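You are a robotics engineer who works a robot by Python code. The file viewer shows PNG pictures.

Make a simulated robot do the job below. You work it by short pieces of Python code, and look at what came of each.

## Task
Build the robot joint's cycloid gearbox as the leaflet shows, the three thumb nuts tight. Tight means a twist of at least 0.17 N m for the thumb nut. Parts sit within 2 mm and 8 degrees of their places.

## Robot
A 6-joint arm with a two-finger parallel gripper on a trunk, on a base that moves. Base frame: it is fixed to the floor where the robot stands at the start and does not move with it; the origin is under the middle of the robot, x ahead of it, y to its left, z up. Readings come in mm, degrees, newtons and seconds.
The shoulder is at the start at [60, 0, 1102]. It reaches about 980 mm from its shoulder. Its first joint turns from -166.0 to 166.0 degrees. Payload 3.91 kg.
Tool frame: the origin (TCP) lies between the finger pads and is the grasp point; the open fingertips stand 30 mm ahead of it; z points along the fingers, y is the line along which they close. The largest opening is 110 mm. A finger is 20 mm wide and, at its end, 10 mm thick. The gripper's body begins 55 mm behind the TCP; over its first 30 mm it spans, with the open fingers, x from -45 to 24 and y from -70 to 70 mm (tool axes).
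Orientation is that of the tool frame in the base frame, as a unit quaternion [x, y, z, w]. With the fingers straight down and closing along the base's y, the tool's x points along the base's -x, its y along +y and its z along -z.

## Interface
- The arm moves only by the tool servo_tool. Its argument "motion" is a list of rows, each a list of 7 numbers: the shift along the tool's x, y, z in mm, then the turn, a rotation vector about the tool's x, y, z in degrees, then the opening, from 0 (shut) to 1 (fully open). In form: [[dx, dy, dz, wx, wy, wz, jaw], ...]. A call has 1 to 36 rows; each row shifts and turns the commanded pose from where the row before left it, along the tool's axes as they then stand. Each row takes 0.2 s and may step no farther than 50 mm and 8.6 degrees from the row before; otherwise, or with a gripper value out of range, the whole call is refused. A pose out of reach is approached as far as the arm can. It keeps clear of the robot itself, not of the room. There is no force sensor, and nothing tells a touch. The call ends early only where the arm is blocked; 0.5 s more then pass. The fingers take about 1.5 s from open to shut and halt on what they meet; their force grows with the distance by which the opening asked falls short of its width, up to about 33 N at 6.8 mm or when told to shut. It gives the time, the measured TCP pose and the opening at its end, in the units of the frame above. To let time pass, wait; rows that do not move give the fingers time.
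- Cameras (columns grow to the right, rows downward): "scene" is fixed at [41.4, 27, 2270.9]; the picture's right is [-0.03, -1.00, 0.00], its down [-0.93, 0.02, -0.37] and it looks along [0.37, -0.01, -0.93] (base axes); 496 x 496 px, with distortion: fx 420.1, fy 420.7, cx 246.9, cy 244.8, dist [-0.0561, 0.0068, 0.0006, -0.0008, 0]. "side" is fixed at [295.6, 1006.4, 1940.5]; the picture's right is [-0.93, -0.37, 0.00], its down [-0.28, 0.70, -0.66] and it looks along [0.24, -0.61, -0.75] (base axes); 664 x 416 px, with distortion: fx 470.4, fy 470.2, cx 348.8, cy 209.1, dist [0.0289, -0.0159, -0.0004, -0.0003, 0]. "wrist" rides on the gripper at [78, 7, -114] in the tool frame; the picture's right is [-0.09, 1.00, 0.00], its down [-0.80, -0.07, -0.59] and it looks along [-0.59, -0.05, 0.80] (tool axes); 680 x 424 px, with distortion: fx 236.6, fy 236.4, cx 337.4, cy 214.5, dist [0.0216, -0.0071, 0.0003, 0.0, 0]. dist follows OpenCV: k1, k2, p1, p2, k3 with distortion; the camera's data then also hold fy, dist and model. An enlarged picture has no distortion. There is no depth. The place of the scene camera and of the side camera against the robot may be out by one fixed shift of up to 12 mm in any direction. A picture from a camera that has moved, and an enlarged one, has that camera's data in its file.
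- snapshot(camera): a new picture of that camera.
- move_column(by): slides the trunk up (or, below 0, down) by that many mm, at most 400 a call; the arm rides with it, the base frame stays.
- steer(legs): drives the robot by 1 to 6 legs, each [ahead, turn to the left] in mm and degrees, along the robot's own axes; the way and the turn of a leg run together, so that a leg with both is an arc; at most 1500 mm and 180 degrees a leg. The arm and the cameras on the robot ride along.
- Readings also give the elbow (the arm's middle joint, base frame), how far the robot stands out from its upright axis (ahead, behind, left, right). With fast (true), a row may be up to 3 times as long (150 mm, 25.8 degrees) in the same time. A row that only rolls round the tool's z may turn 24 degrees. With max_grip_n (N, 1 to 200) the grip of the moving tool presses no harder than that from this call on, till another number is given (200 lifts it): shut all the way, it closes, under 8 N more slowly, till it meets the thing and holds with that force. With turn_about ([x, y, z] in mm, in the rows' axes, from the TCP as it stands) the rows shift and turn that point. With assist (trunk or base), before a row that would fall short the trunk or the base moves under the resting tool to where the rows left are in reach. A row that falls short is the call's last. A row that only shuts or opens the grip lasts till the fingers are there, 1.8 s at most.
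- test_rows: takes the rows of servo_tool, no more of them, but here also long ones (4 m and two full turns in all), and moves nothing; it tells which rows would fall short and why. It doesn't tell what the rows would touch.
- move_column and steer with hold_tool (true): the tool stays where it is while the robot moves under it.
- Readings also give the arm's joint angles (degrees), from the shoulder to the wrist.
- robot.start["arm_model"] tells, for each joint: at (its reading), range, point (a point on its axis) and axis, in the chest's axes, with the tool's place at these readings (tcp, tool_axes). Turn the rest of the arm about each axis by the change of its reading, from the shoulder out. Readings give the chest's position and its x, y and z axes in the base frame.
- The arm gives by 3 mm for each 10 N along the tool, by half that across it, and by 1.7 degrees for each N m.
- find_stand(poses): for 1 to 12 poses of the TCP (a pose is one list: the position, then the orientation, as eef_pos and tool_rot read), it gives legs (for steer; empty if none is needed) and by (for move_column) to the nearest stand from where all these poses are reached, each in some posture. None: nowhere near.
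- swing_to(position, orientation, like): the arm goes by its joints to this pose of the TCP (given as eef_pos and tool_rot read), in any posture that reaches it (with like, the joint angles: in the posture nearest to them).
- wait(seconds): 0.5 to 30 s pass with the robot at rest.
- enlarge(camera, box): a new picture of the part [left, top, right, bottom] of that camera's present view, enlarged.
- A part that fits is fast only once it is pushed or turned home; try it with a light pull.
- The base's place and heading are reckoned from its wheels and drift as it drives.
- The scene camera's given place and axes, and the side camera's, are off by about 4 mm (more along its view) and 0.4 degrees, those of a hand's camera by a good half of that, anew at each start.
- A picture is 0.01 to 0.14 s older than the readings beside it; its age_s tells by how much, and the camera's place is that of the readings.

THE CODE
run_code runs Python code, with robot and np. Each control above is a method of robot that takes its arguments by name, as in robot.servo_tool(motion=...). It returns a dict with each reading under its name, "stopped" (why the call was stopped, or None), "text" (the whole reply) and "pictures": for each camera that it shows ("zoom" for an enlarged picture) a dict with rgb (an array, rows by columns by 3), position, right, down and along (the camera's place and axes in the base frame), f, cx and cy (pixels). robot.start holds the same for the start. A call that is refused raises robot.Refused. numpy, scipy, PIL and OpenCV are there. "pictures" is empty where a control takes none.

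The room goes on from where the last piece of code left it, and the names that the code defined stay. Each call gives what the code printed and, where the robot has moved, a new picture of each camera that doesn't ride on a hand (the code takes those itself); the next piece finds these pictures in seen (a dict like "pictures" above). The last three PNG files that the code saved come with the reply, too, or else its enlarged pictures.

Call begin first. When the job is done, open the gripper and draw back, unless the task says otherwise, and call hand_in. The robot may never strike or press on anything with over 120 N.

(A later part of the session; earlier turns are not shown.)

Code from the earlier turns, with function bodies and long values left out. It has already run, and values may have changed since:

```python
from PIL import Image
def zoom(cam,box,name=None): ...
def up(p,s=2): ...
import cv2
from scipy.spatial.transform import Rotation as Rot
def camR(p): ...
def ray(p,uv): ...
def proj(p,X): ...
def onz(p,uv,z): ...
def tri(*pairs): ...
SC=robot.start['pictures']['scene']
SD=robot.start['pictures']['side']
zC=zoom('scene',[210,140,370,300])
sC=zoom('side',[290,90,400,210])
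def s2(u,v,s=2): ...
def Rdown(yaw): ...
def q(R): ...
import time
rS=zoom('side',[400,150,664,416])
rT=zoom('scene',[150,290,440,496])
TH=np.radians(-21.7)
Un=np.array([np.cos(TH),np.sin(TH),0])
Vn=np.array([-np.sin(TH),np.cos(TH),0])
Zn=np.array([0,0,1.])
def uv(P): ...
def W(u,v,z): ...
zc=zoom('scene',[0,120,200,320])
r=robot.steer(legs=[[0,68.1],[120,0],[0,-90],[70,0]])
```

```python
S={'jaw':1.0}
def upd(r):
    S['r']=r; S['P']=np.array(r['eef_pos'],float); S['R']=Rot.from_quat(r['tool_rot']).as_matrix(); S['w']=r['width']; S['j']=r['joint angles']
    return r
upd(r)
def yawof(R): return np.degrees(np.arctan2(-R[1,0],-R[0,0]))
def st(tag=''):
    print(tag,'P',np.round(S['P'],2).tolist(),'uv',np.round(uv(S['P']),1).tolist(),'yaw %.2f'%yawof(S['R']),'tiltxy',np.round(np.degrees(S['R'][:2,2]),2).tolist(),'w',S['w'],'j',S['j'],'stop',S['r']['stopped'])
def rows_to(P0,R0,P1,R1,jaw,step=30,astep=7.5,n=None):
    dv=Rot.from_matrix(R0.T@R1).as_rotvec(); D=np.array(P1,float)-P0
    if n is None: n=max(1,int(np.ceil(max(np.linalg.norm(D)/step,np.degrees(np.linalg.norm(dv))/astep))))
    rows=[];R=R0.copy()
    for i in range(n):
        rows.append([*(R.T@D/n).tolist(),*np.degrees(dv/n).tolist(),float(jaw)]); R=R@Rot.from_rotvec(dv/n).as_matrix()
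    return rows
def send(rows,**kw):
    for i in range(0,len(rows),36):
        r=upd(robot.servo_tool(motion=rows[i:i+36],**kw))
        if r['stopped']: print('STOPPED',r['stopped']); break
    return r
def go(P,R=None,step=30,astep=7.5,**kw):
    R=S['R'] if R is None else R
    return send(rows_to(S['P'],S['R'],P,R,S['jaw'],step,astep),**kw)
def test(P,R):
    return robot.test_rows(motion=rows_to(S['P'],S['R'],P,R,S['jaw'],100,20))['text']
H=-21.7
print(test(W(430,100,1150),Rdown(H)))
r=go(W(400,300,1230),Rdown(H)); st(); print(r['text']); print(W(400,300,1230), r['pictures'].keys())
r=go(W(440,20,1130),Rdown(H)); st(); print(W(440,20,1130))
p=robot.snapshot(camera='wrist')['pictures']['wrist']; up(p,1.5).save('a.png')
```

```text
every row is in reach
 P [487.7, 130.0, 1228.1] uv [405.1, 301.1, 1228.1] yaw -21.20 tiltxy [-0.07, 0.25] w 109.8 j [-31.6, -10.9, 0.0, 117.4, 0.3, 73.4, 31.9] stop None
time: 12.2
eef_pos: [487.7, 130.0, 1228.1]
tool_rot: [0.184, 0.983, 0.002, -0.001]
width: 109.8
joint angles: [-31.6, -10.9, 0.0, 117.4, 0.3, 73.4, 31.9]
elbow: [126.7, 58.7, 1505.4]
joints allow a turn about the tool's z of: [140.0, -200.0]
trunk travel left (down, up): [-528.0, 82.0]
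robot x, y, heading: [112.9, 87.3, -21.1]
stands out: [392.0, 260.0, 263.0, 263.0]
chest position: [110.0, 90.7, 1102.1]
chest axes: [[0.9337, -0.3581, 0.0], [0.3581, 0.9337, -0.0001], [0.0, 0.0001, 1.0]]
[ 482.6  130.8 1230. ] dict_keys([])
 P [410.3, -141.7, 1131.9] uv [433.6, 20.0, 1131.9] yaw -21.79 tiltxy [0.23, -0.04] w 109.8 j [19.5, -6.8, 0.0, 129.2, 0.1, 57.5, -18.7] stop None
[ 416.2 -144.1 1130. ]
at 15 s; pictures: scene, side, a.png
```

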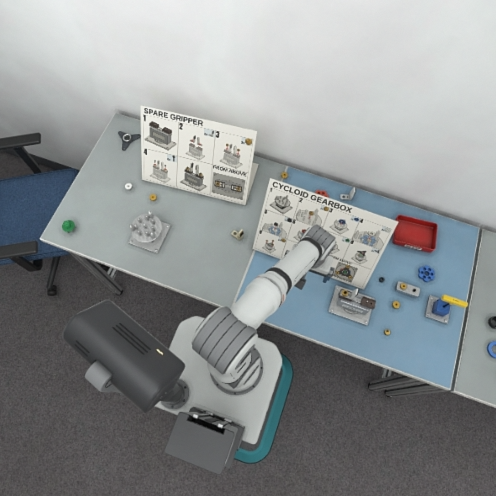

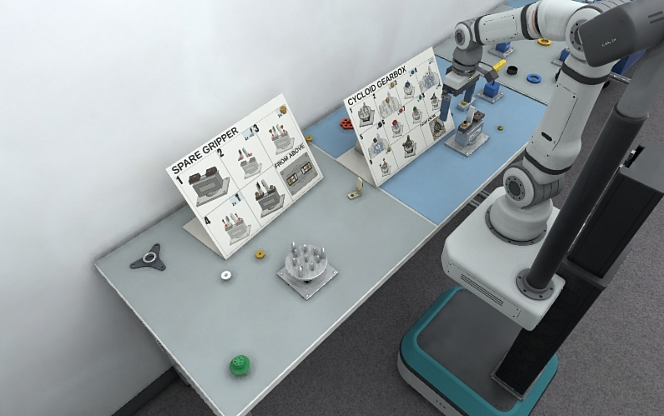

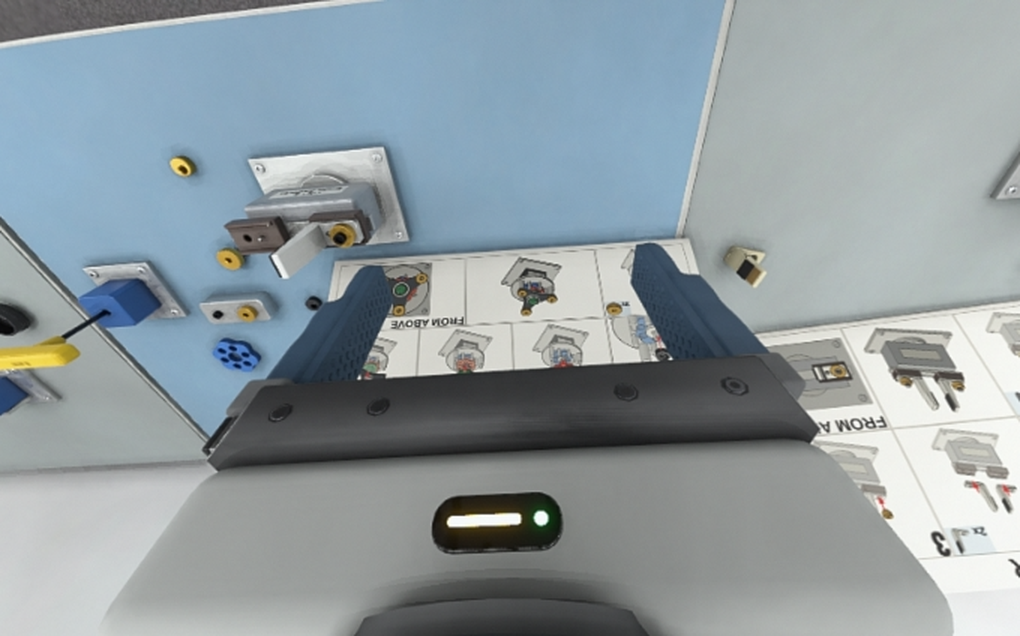

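```python
upd(robot.wait(seconds=1)); st('wait')
for i in range(2):
    send([[0,0,0,0,0,0,1]]); st('zero')
for row in ([10,0,0,0,0,0,1],[-10,0,0,0,0,0,1],[0,10,0,0,0,0,1],[0,-10,0,0,0,0,1],[0,1,0,0,0,0,1],[0,1,0,0,0,0,1],[0,1,0,0,0,0,1],[0,-1,0,0,0,0,1],[0,-1,0,0,0,0,1],[0,-1,0,0,0,0,1]):
    send([row]); st(str(row[:3]))
upd(robot.wait(seconds=1)); st('wait')
p=robot.snapshot(camera='wrist'); print(p['text']); print({k:(v if k!='rgb' else 0) for k,v in p['pictures']['wrist'].items()})
print(repr(p['pictures']['wrist']['right'].tolist()),p['pictures']['wrist']['position'].tolist(), S['r']['tool_rot'])
```

```text
wait P [410.6, -141.4, 1132.1] uv [433.8, 20.4, 1132.1] yaw -21.79 tiltxy [-0.04, -0.23] w 109.8 j [19.3, -6.8, 0.0, 129.2, -0.1, 57.5, -18.4] stop None
zero P [410.6, -141.4, 1132.1] uv [433.8, 20.4, 1132.1] yaw -21.79 tiltxy [-0.04, -0.23] w 109.8 j [19.3, -6.8, 0.0, 129.2, -0.1, 57.5, -18.4] stop None
zero P [410.6, -141.4, 1132.1] uv [433.8, 20.4, 1132.1] yaw -21.79 tiltxy [-0.04, -0.23] w 109.8 j [19.3, -6.8, 0.0, 129.2, -0.1, 57.5, -18.4] stop None
[10, 0, 0] P [401.8, -137.2, 1135.2] uv [424.1, 21.1, 1135.2] yaw -21.90 tiltxy [0.05, -0.36] w 109.8 j [20.0, -8.2, 0.0, 130.5, -0.1, 57.4, -19.1] stop None
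[-10, 0, 0] P [412.1, -142.2, 1134.2] uv [435.5, 20.2, 1134.2] yaw -21.79 tiltxy [-0.04, -0.23] w 109.8 j [19.2, -6.6, 0.0, 128.9, -0.2, 57.6, -18.3] stop None
[0, 10, 0] P [416.0, -134.6, 1133.1] uv [436.3, 28.8, 1133.1] yaw -21.79 tiltxy [-0.04, -0.23] w 109.8 j [17.8, -7.1, 0.0, 129.5, -0.2, 57.5, -16.8] stop None
[0, -10, 0] P [410.8, -141.8, 1132.9] uv [434.1, 20.1, 1132.9] yaw -21.79 tiltxy [-0.02, -0.11] w 109.8 j [19.5, -6.8, 0.0, 129.2, 0.0, 57.5, -18.6] stop None
[0, 1, 0] P [412.8, -141.9, 1131.3] uv [436.0, 20.8, 1131.3] yaw -21.79 tiltxy [-0.04, -0.23] w 109.8 j [19.3, -6.7, 0.0, 129.1, -0.1, 57.4, -18.3] stop None
[0, 1, 0] P [411.4, -140.4, 1132.0] uv [434.2, 21.7, 1132.0] yaw -21.79 tiltxy [-0.04, -0.23] w 109.8 j [19.1, -6.9, 0.0, 129.3, -0.1, 57.4, -18.2] stop None
[0, 1, 0] P [413.3, -139.6, 1132.3] uv [435.6, 23.1, 1132.3] yaw -21.79 tiltxy [-0.04, -0.23] w 109.8 j [19.0, -6.7, 0.0, 129.3, -0.1, 57.3, -18.0] stop None
[0, -1, 0] P [413.1, -140.8, 1132.2] uv [435.9, 21.9, 1132.2] yaw -21.79 tiltxy [-0.02, -0.11] w 109.8 j [19.1, -6.6, 0.0, 129.2, -0.1, 57.3, -18.2] stop None
[0, -1, 0] P [412.8, -141.9, 1131.9] uv [436.0, 20.8, 1131.9] yaw -21.79 tiltxy [-0.02, -0.11] w 109.8 j [19.3, -6.5, 0.0, 129.1, -0.1, 57.3, -18.4] stop None
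[0, -1, 0] P [411.8, -144.3, 1132.5] uv [436.0, 18.2, 1132.5] yaw -21.79 tiltxy [-0.02, -0.11] w 109.8 j [19.5, -6.6, 0.0, 129.0, -0.1, 57.4, -18.6] stop None
wait P [412.0, -144.2, 1132.5] uv [436.1, 18.4, 1132.5] yaw -21.79 tiltxy [-0.04, -0.23] w 109.8 j [19.5, -6.6, 0.0, 129.0, -0.1, 57.4, -18.6] stop None
taken
{'position': array([ 344. , -107.3, 1246.4]), 'right': array([ 0.5,  0.9, -0. ]), 'down': array([ 0.7, -0.4,  0.6]), 'along': array([ 0.5, -0.3, -0.8]), 'f': 236.6, 'cx': 337.4, 'cy': 214.5, 'fy': 236.4, 'dist': array([ 0., -0.,  0.,  0.,  0.]), 'model': 'radial', 'age_s': 0.1, 'rgb': 0}
[0.4518, 0.8921, -0.0038] [344.0, -107.3, 1246.4] [0.189, 0.982, -0.002, 0.0]
at 23 s; pictures: scene, side
```

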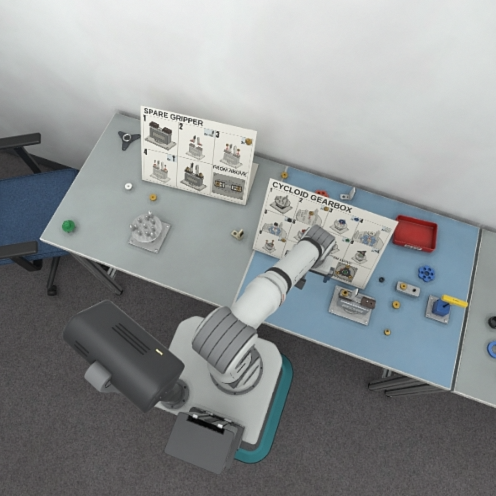

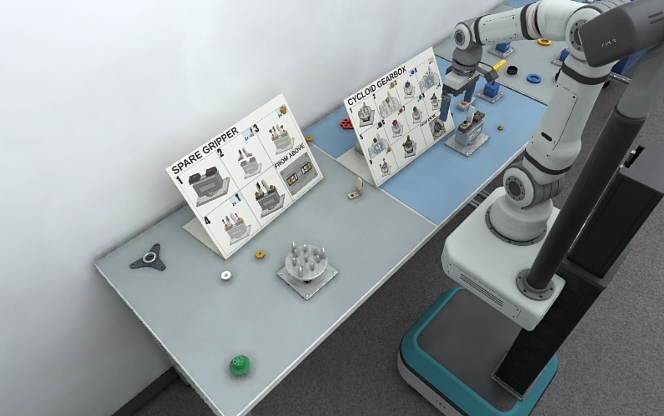

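```python
def Rt(yaw,pitch=0,roll=0):
    # pitch>0: fingers lean forward (towards the way the camera looks); roll about tool x
    return Rdown(yaw)@Rot.from_euler('y',-pitch,degrees=True).as_matrix()@Rot.from_euler('x',roll,degrees=True).as_matrix()
print(Rt(0,35))
def snap():
    return robot.snapshot(camera='wrist')['pictures']['wrist']
def zat(X,half=57,p=None,cam='wrist'):
    p=p or (snap() if cam=='wrist' else {'scene':SC,'side':SD}[cam])
    c=proj(p,X)[0]; h,w=p['rgb'].shape[:2]
    hx=half; hy=half*h/w
    c[0]=np.clip(c[0],hx,w-hx); c[1]=np.clip(c[1],hy,h-hy)
    return zoom(cam,[round(c[0]-hx),round(c[1]-hy),round(c[0]+hx),round(c[1]+hy)])
print(test(W(575,90,1085),Rt(H,35)))
go(W(480,90,1150),Rt(H,35)); st()
go(W(575,90,1085),Rt(H,35)); st()
p=snap(); Image.fromarray(p['rgb']).rotate(180).resize((1360,848)).save('a.png')
```

```text
[[-0.8  0.   0.6]
 [ 0.   1.   0. ]
 [-0.6  0.  -0.8]]
every row is in reach
 P [480.5, -91.6, 1150.3] uv [480.3, 92.6, 1150.3] yaw -22.15 tiltxy [30.45, -12.3] w 109.8 j [8.3, -18.5, 0.0, 142.4, 11.1, 21.6, -16.1] stop None
 P [565.4, -130.8, 1086.0] uv [573.7, 87.5, 1086.0] yaw -21.64 tiltxy [30.7, -12.21] w 109.8 j [6.9, 2.0, 0.0, 135.4, 25.4, 8.4, -30.2] stop None
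at 26 s; pictures: scene, side, a.png
```

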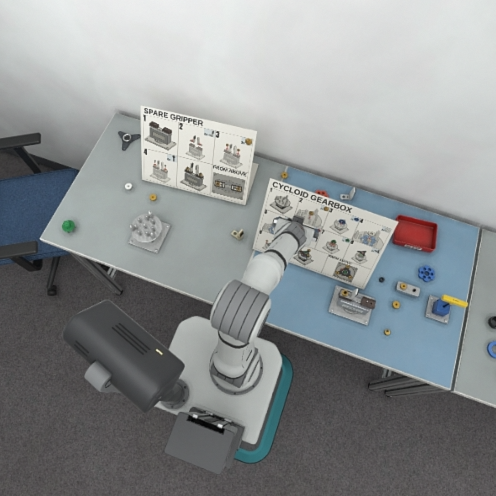

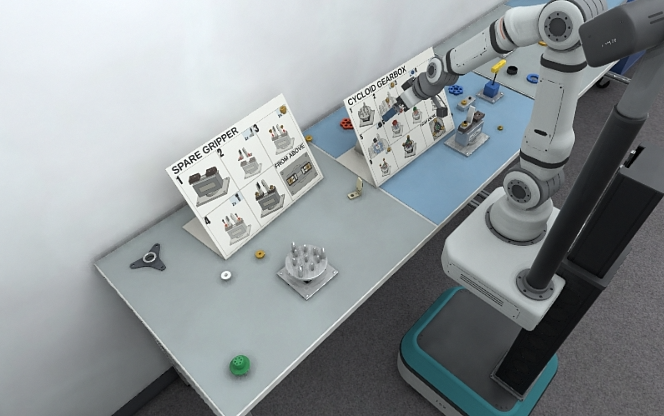

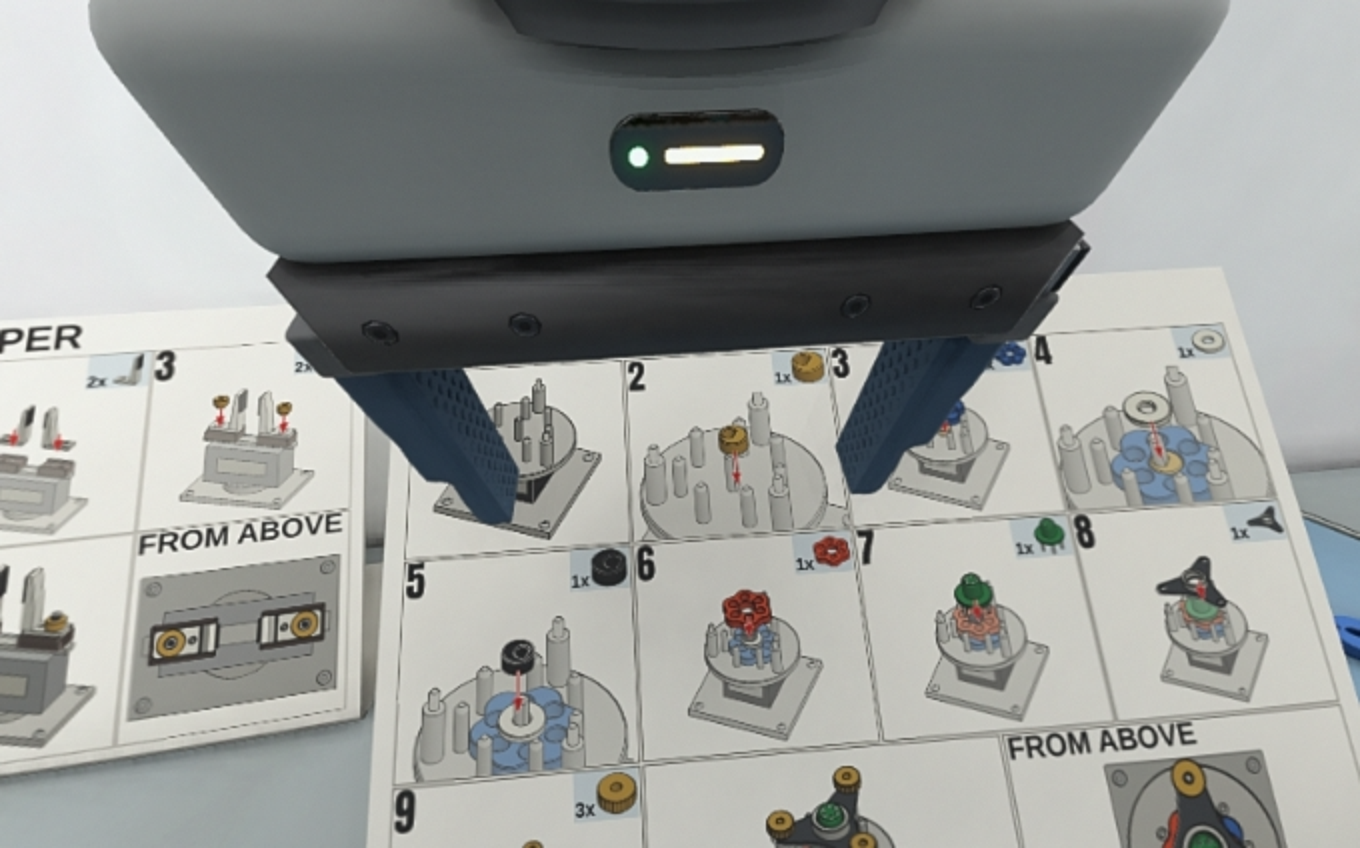

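```python
def zflip(x0,y0,x1,y1,name,s=1.6):
    # box in the flipped 2x picture
    z=zoom('wrist',[680-x1/2,424-y1/2,680-x0/2,424-y0/2]); up(z,s).rotate(180).save(name); return z
zflip(600,340,880,540,'a.png'); zflip(390,540,680,780,'b.png'); zflip(1000,320,1300,520,'c.png')
```

```text
at 26 s; pictures: a.png, b.png, c.png
```

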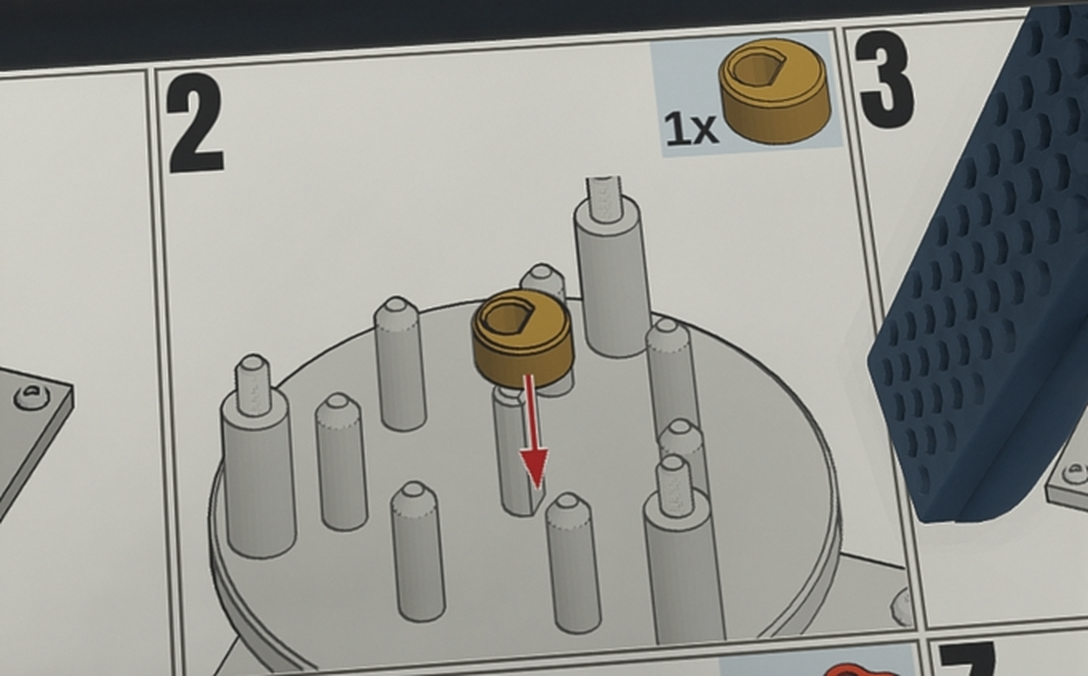

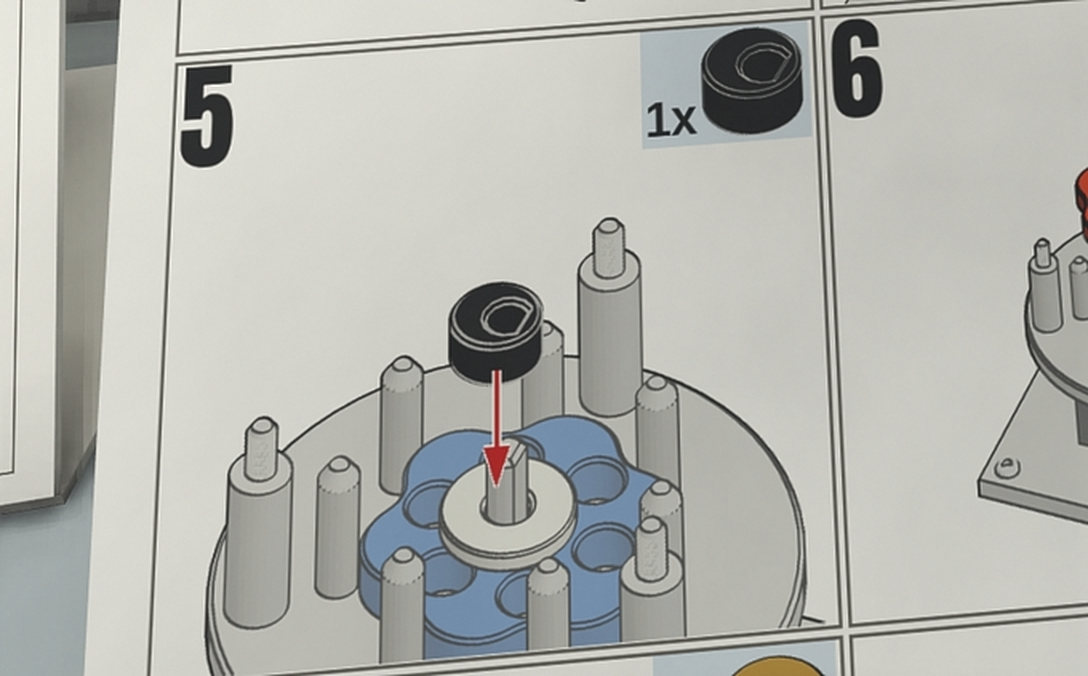

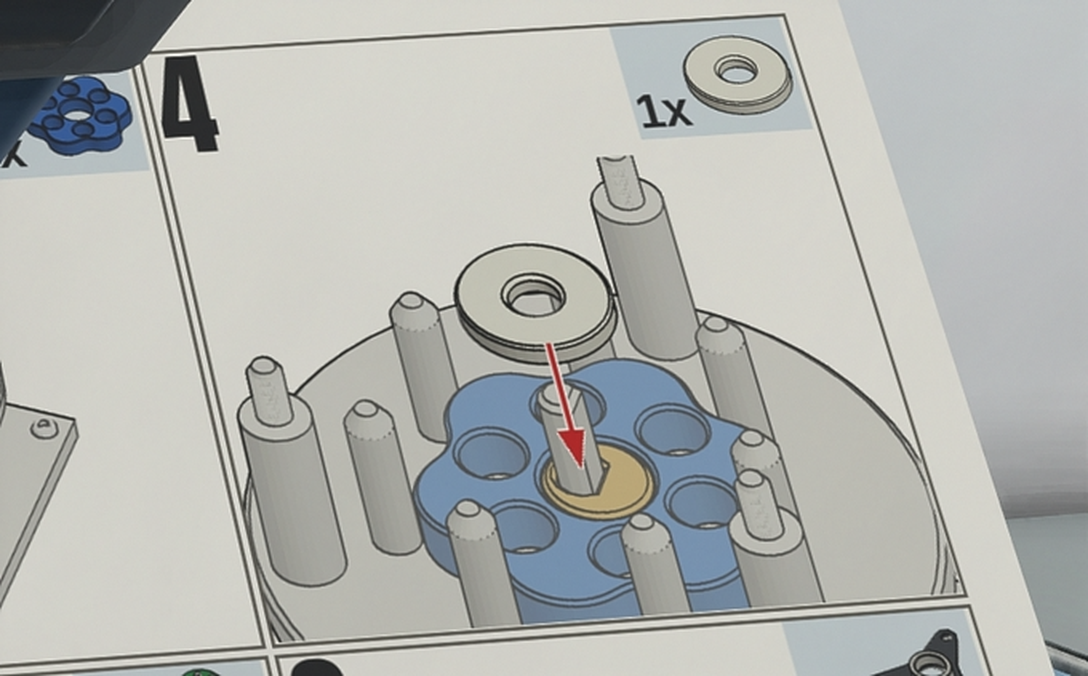

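```python
zflip(640,530,900,740,'a.png'); zflip(880,500,1340,730,'b.png')
go(W(520,-40,1075),Rt(H,20)); st()
p=snap(); Image.fromarray(p['rgb']).rotate(180).resize((1360,848)).save('c.png')
```

```text
P [471.3, -228.9, 1076.9] uv [522.5, -38.4, 1076.9] yaw -21.77 tiltxy [18.04, -7.26] w 109.8 j [27.4, 4.7, 0.0, 128.9, 17.7, 29.8, -40.8] stop None
at 28 s; pictures: scene, side, a.png, b.png, c.png
```

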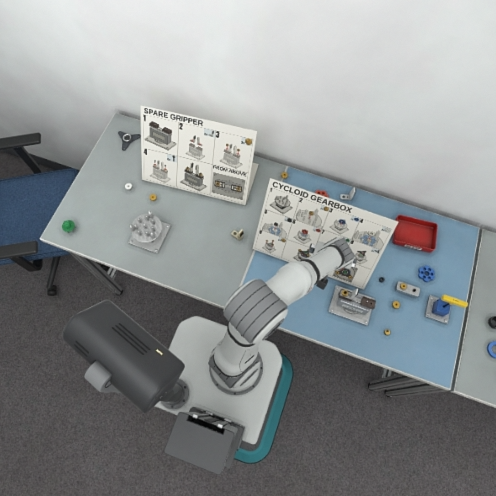

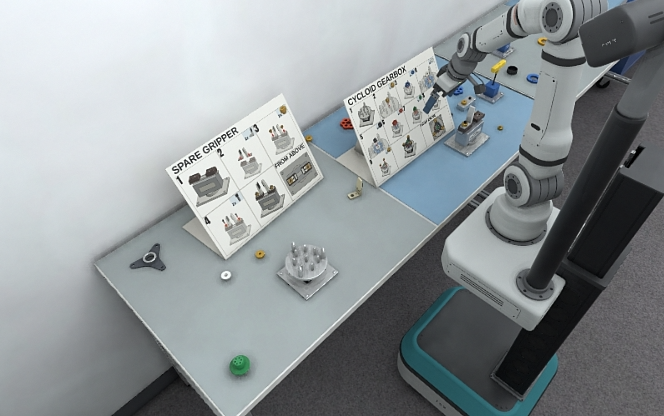

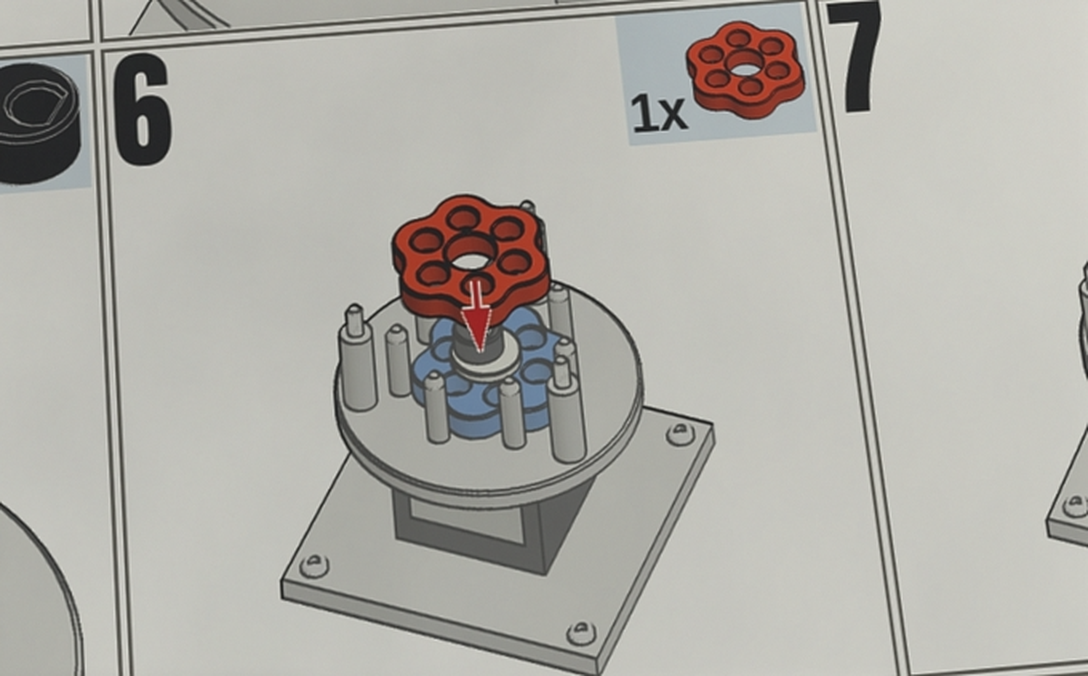

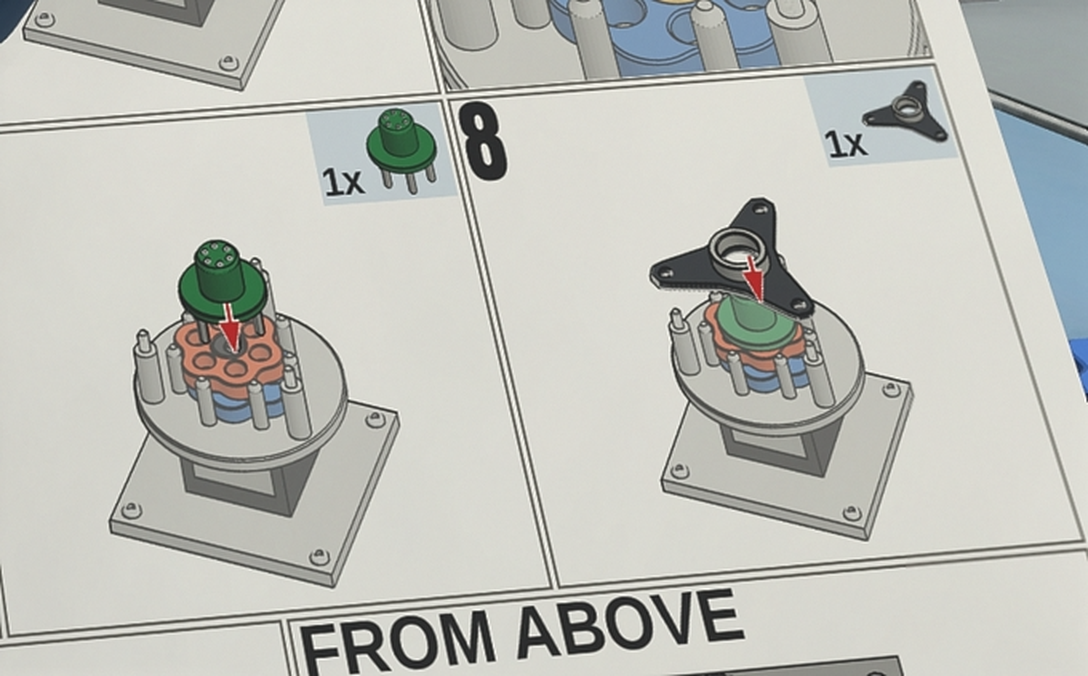

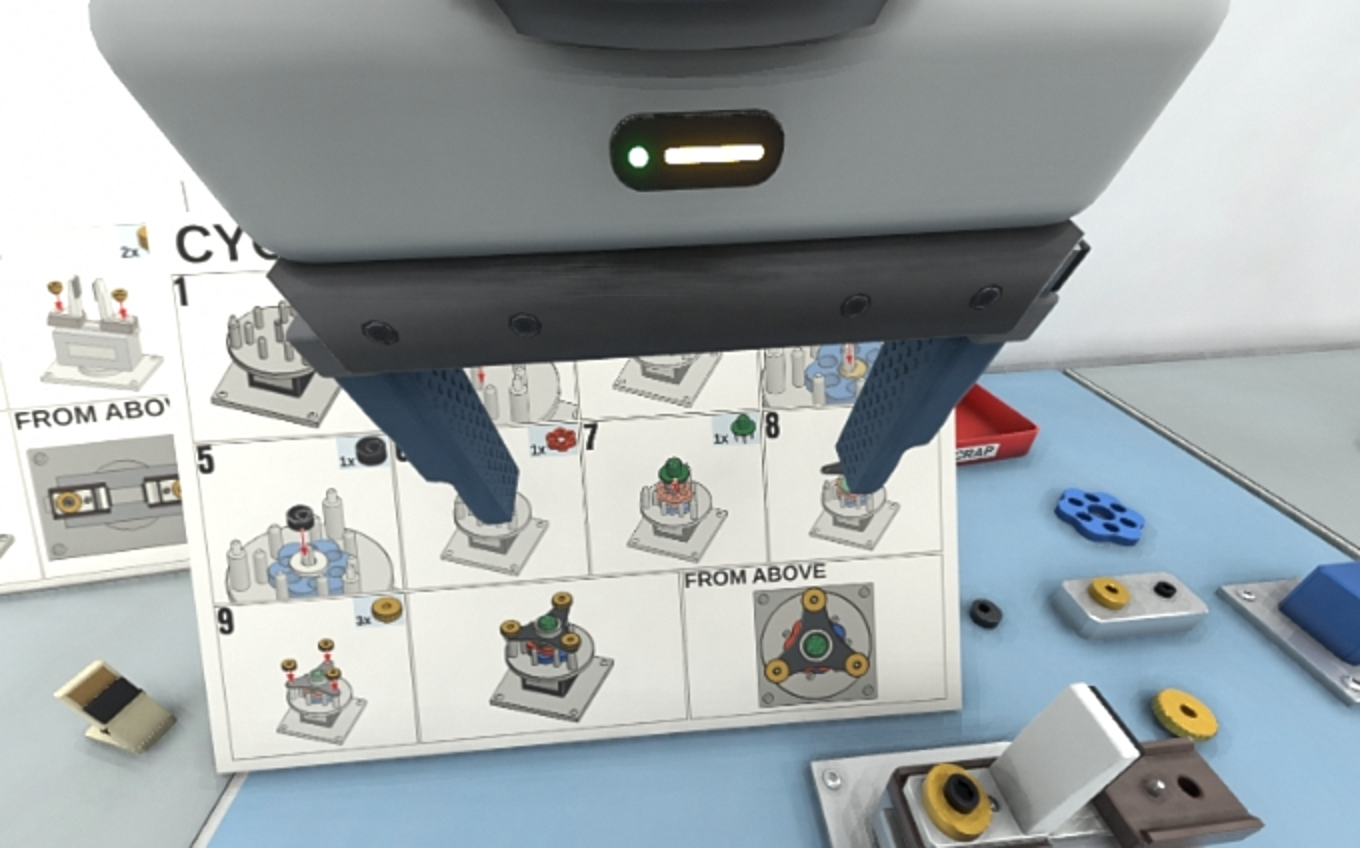

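```python
zflip(700,565,930,715,'a.png'); zflip(440,580,680,730,'b.png'); zflip(210,590,450,750,'c.png')
```

```text
at 28 s; pictures: a.png, b.png, c.png
```

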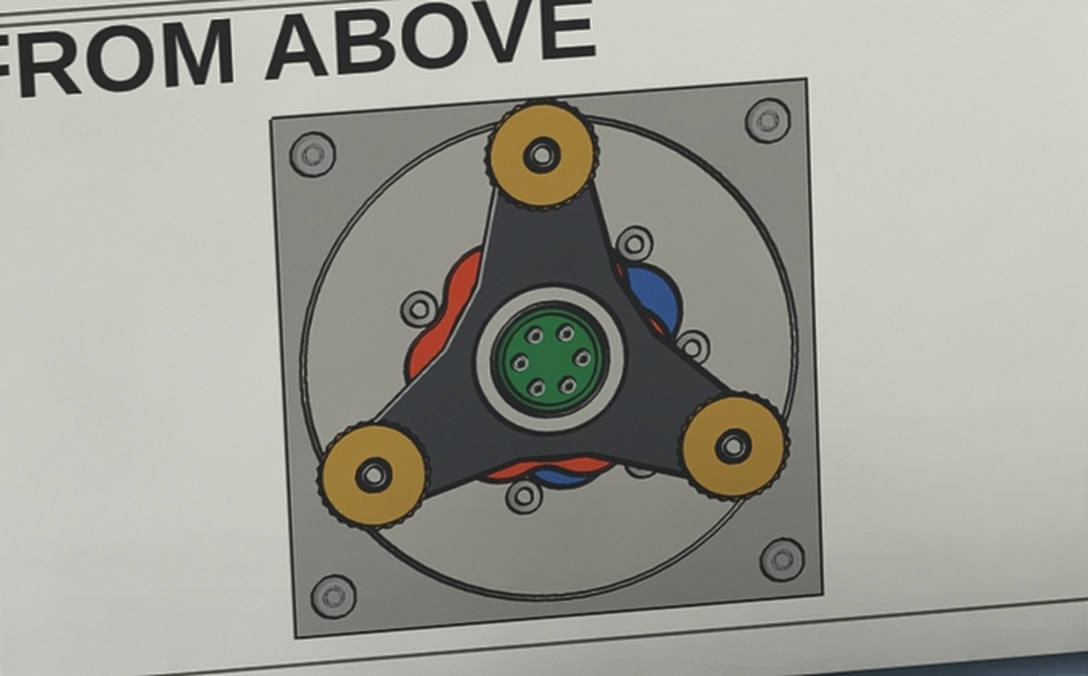

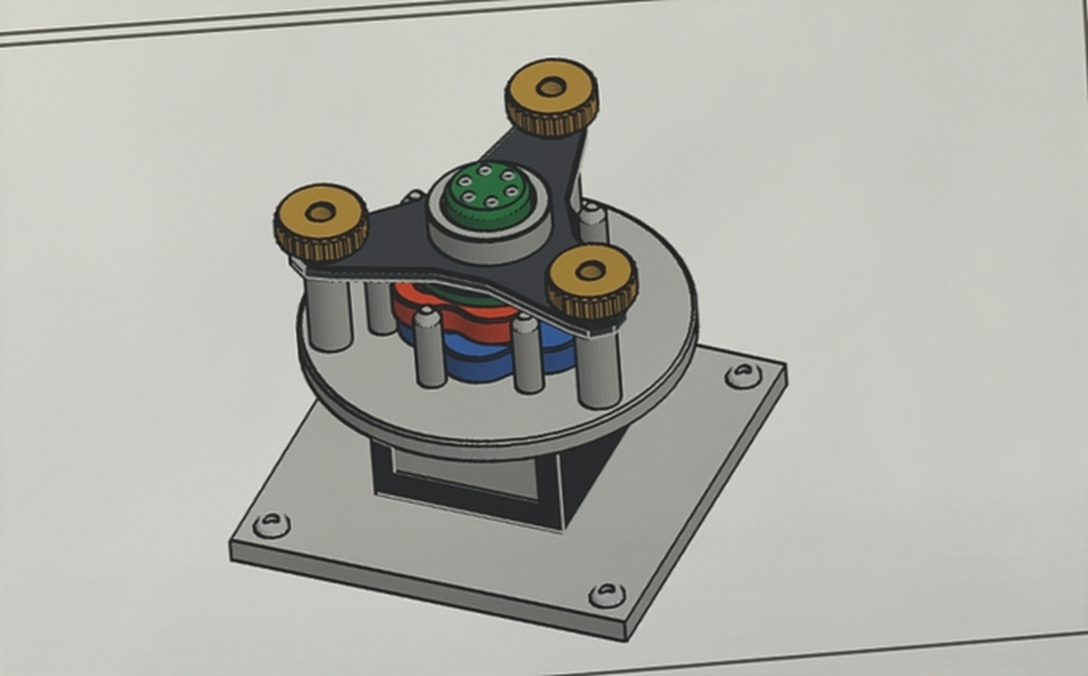

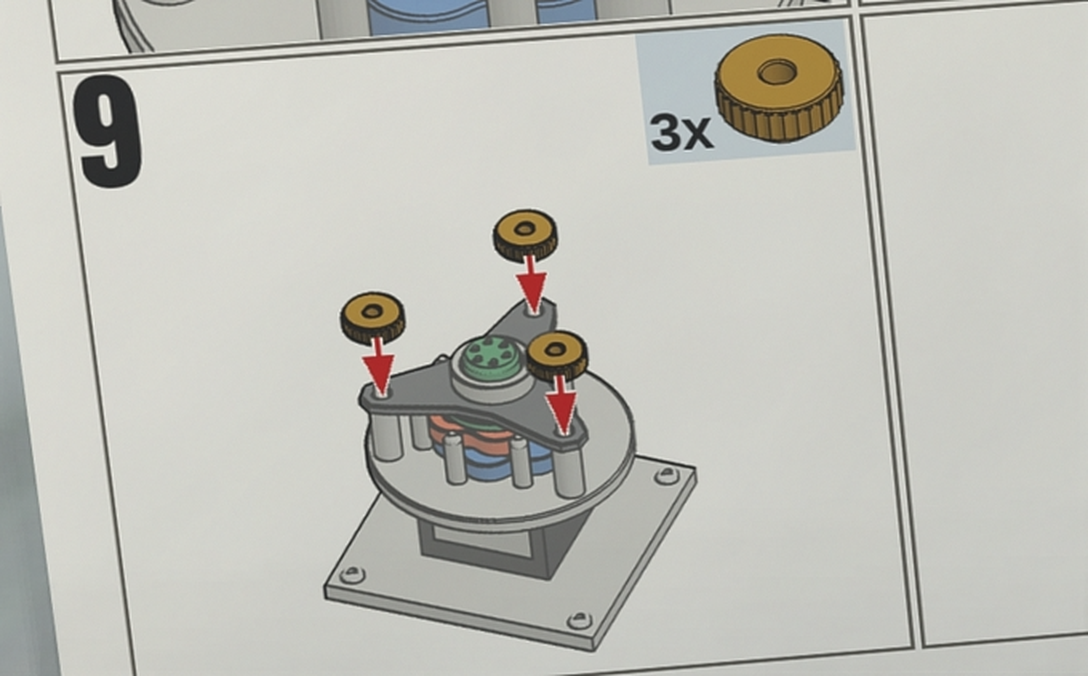

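```python
LOG=[]
C={'P':S['P'].copy(),'R':S['R'].copy()}
def send(rows,**kw):
    for i in range(0,len(rows),36):
        ch=rows[i:i+36]
        r=upd(robot.servo_tool(motion=ch,**kw))
        for w in ch:
            C['P']=C['P']+C['R']@np.array(w[:3]); C['R']=C['R']@Rot.from_rotvec(w[3:6],degrees=True).as_matrix()
        S['jaw']=ch[-1][6]
        LOG.append((C['P'].copy(),C['R'].copy(),S['P'].copy(),S['R'].copy(),list(S['j'])))
        if r['stopped']: print('STOPPED',r['stopped']); break
    return r
def go(P,R=None,step=30,astep=7.5,**kw):
    R=C['R'] if R is None else R
    return send(rows_to(C['P'],C['R'],P,R,S['jaw'],step,astep),**kw)
def err():
    return S['P']-C['P'], np.degrees(Rot.from_matrix(S['R']@C['R'].T).as_rotvec())
def st(tag=''):
    e,a=err()
    print(tag,'C',np.round(C['P'],2).tolist(),'uv',np.round(uv(S['P']),0).tolist(),'yaw %.2f'%yawof(C['R']),'err',np.round(e,1).tolist(),np.round(a,2).tolist(),'w',S['w'],'j',S['j'],S['r']['stopped'] or '')
def sync(): C['P']=S['P'].copy(); C['R']=S['R'].copy()
go(W(450,50,1120),Rt(H)); st()
go(W(450,400,1080),Rt(10)); st()
go([665,372,1030],Rt(20)); st()
upd(robot.wait(seconds=0.5)); st()
p=snap(); up(p,1.5).save('a.png')
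up(zat([665,372,920],70,p),1.6).save('b.png')
```

```text
C [436.6, -119.93, 1120.0] uv [449.0, 48.0, 1119.0] yaw -21.70 err [-1.9, -1.6, -1.0] [-0.04, -0.23, 0.38] w 109.8 j [14.0, -4.9, 0.0, 129.8, 0.1, 54.9, -13.7] 
 C [566.01, 205.27, 1080.0] uv [449.0, 400.0, 1076.0] yaw 10.00 err [-1.2, 0.2, -3.8] [0.12, -0.1, 0.1] w 109.8 j [-40.0, 10.7, 0.0, 118.7, -0.1, 50.4, 9.0] 
 C [665.0, 372.0, 1030.0] uv [474.0, 590.0, 1032.0] yaw 20.00 err [-6.3, 0.6, 1.7] [-0.13, 0.09, -0.19] w 109.8 j [-52.8, 33.9, 0.0, 90.4, -0.1, 55.9, 12.1] 
 C [665.0, 372.0, 1030.0] uv [475.0, 591.0, 1031.0] yaw 20.00 err [-4.9, 1.5, 0.7] [-0.11, -0.02, 0.28] w 109.8 j [-52.7, 33.8, 0.0, 90.5, -0.1, 55.7, 11.5]
at 35 s; pictures: scene, side, a.png, b.png
```

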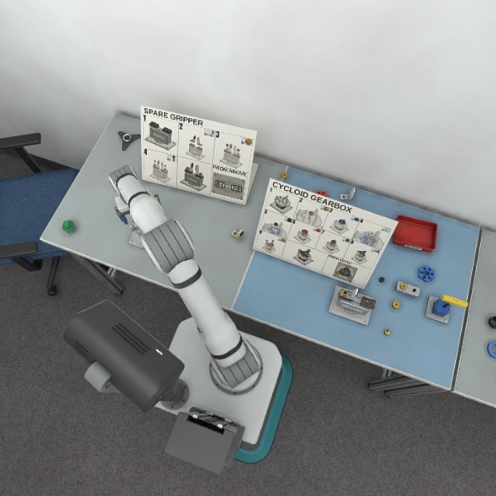

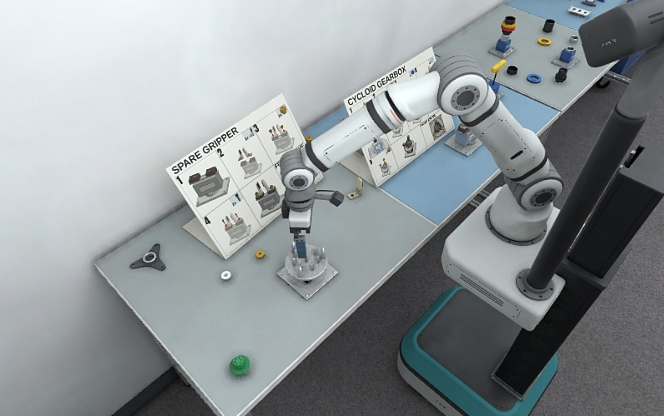

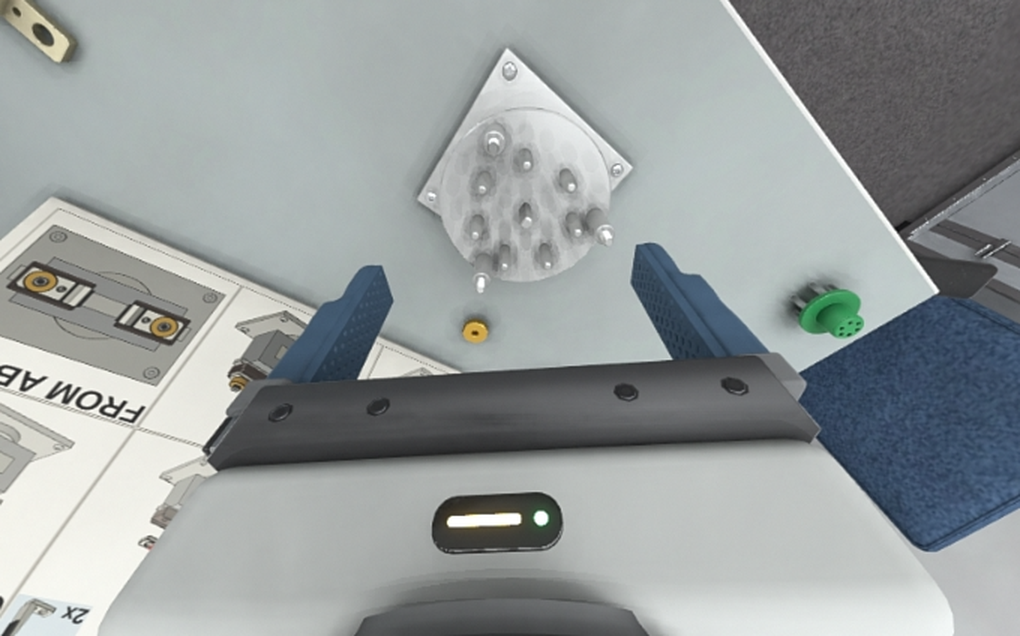

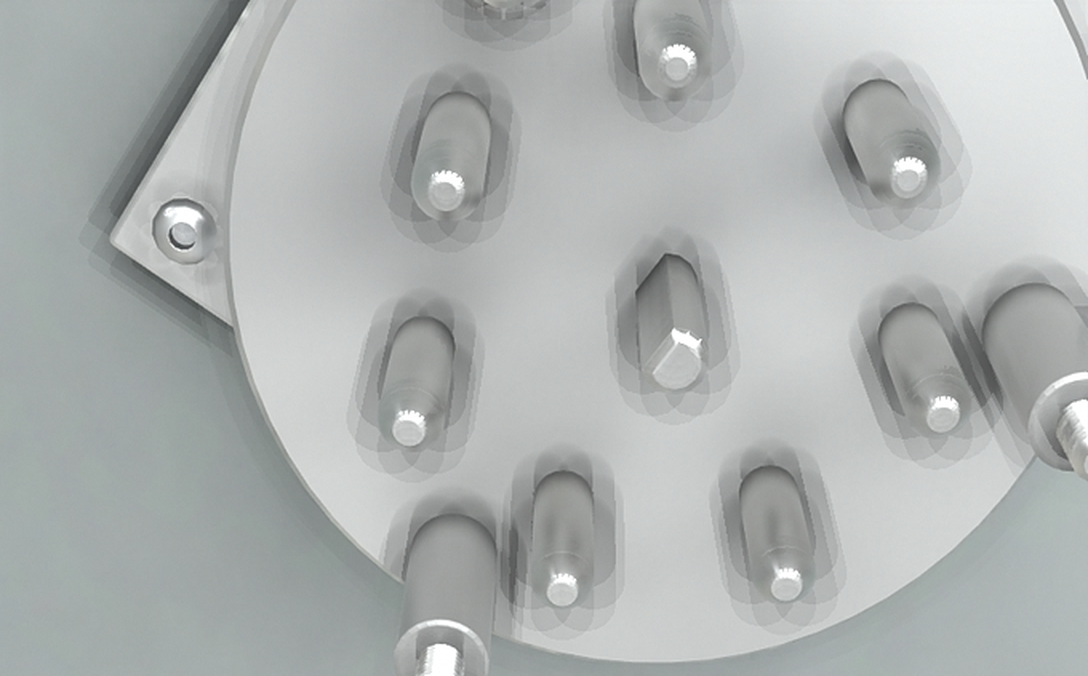

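```python
import pickle
from scipy.optimize import least_squares
from scipy import ndimage as ndi
def hires(box,s=5.9,p=None):
    """mosaic of enlarged wrist pictures; box in raw px; returns a pinhole picture dict"""
    p=p or snap()
    x0,y0,x1,y1=box; x0=max(0,x0);y0=max(0,y0);x1=min(680,x1);y1=min(424,y1)
    F=236.6*s; cx=(337.4-x0)*s; cy=(214.5-y0)*s; Wd=int((x1-x0)*s); Ht=int((y1-y0)*s)
    acc=np.zeros((Ht,Wd,3),np.float32); wt=np.zeros((Ht,Wd),np.float32)
    tw=int(680/s)-2; th=int(tw*424/680)
    nx=max(1,int(np.ceil((x1-x0-12)/(tw-12)))); ny=max(1,int(np.ceil((y1-y0-12)/(th-12))))
    xs=np.linspace(x0,x1-tw,nx) if nx>1 else [(x0+x1-tw)/2]; ys=np.linspace(y0,y1-th,ny) if ny>1 else [(y0+y1-th)/2]
    for xa in xs:
        for ya in ys:
            xa=int(np.clip(round(xa),0,680-tw)); ya=int(np.clip(round(ya),0,424-th))
            z=robot.enlarge(camera='wrist',box=[xa,ya,xa+tw,ya+th])['pictures']['zoom']
            k=F/z['f']; M=np.array([[k,0,cx-k*z['cx']],[0,k,cy-k*z['cy']]])
            h,w=z['rgb'].shape[:2]
            wm=np.minimum.outer(np.minimum(np.arange(h)+.5,h-np.arange(h)-.5),np.minimum(np.arange(w)+.5,w-np.arange(w)-.5)).clip(0,60).astype(np.float32)**2
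            ww=cv2.warpAffine(wm,M,(Wd,Ht)); acc+=cv2.warpAffine(z['rgb'].astype(np.float32),M,(Wd,Ht),flags=cv2.INTER_CUBIC,borderMode=cv2.BORDER_REPLICATE)*ww[...,None]; wt+=ww
    out=dict(rgb=(acc/np.maximum(wt,1e-6)[...,None]).clip(0,255).astype(np.uint8),f=F,cx=cx,cy=cy,position=np.array(z['position']),right=z['right'],down=z['down'],along=z['along'])
    out.update(Pm=S['P'].copy(),Rm=S['R'].copy(),Pc=C['P'].copy(),Rc=C['R'].copy(),j=list(S['j']),w=S['w'])
    return out
def look(X,rad,zr=(0,0),s=5.9,settle=True):
    if settle: upd(robot.wait(seconds=0.5))
    p=snap(); a=np.linspace(0,2*np.pi,16)
    pts=np.vstack([np.array(X)+np.c_[rad*np.cos(a),rad*np.sin(a),0*a+dz] for dz in zr])
    u=proj(p,pts); return hires([int(u[:,0].min()),int(u[:,1].min()),int(u[:,0].max())+1,int(min(u[:,1].max()+1,262))],s,p)
def save(p,name,maxw=1300):
    im=Image.fromarray(p['rgb'] if isinstance(p,dict) else p)
    k=min(1,maxw/max(im.size)); 
    if k<1: im=im.resize((int(im.width*k),int(im.height*k)),Image.LANCZOS)
    im.save(name); return k
t=time.time()
B0=np.array([665,372,905.])
V=[look(B0,64,(0,40))]; print(time.time()-t,V[0]['rgb'].shape); save(V[0],'a.png')
for yaw in (-70,110):
    d=np.array([np.cos(np.radians(yaw)),np.sin(np.radians(yaw)),0])
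    go([665,372,1000]+15*d,Rt(yaw)); st(); V.append(look(B0,64,(0,40)))
print(save(V[1],'b.png'),save(V[2],'c.png'))
```

```text
8.529364585876465 (879, 873, 3)
 C [670.13, 357.9, 1000.0] uv [487.0, 579.0, 997.0] yaw -70.00 err [-3.4, 0.1, -3.1] [0.0, 0.0, 0.11] w 109.8 j [-51.0, 36.1, 0.0, 92.4, 0.1, 51.5, 99.8] 
 C [659.87, 386.1, 1000.0] uv [482.0, 589.0, 997.0] yaw 110.00 err [6.0, -17.1, -3.2] [0.11, -0.08, 108.28] w 109.8 j [-52.0, 36.5, 0.0, 91.6, 0.1, 51.9, 172.7] 
1 1
at 42 s; pictures: scene, side, a.png, b.png, c.png
```

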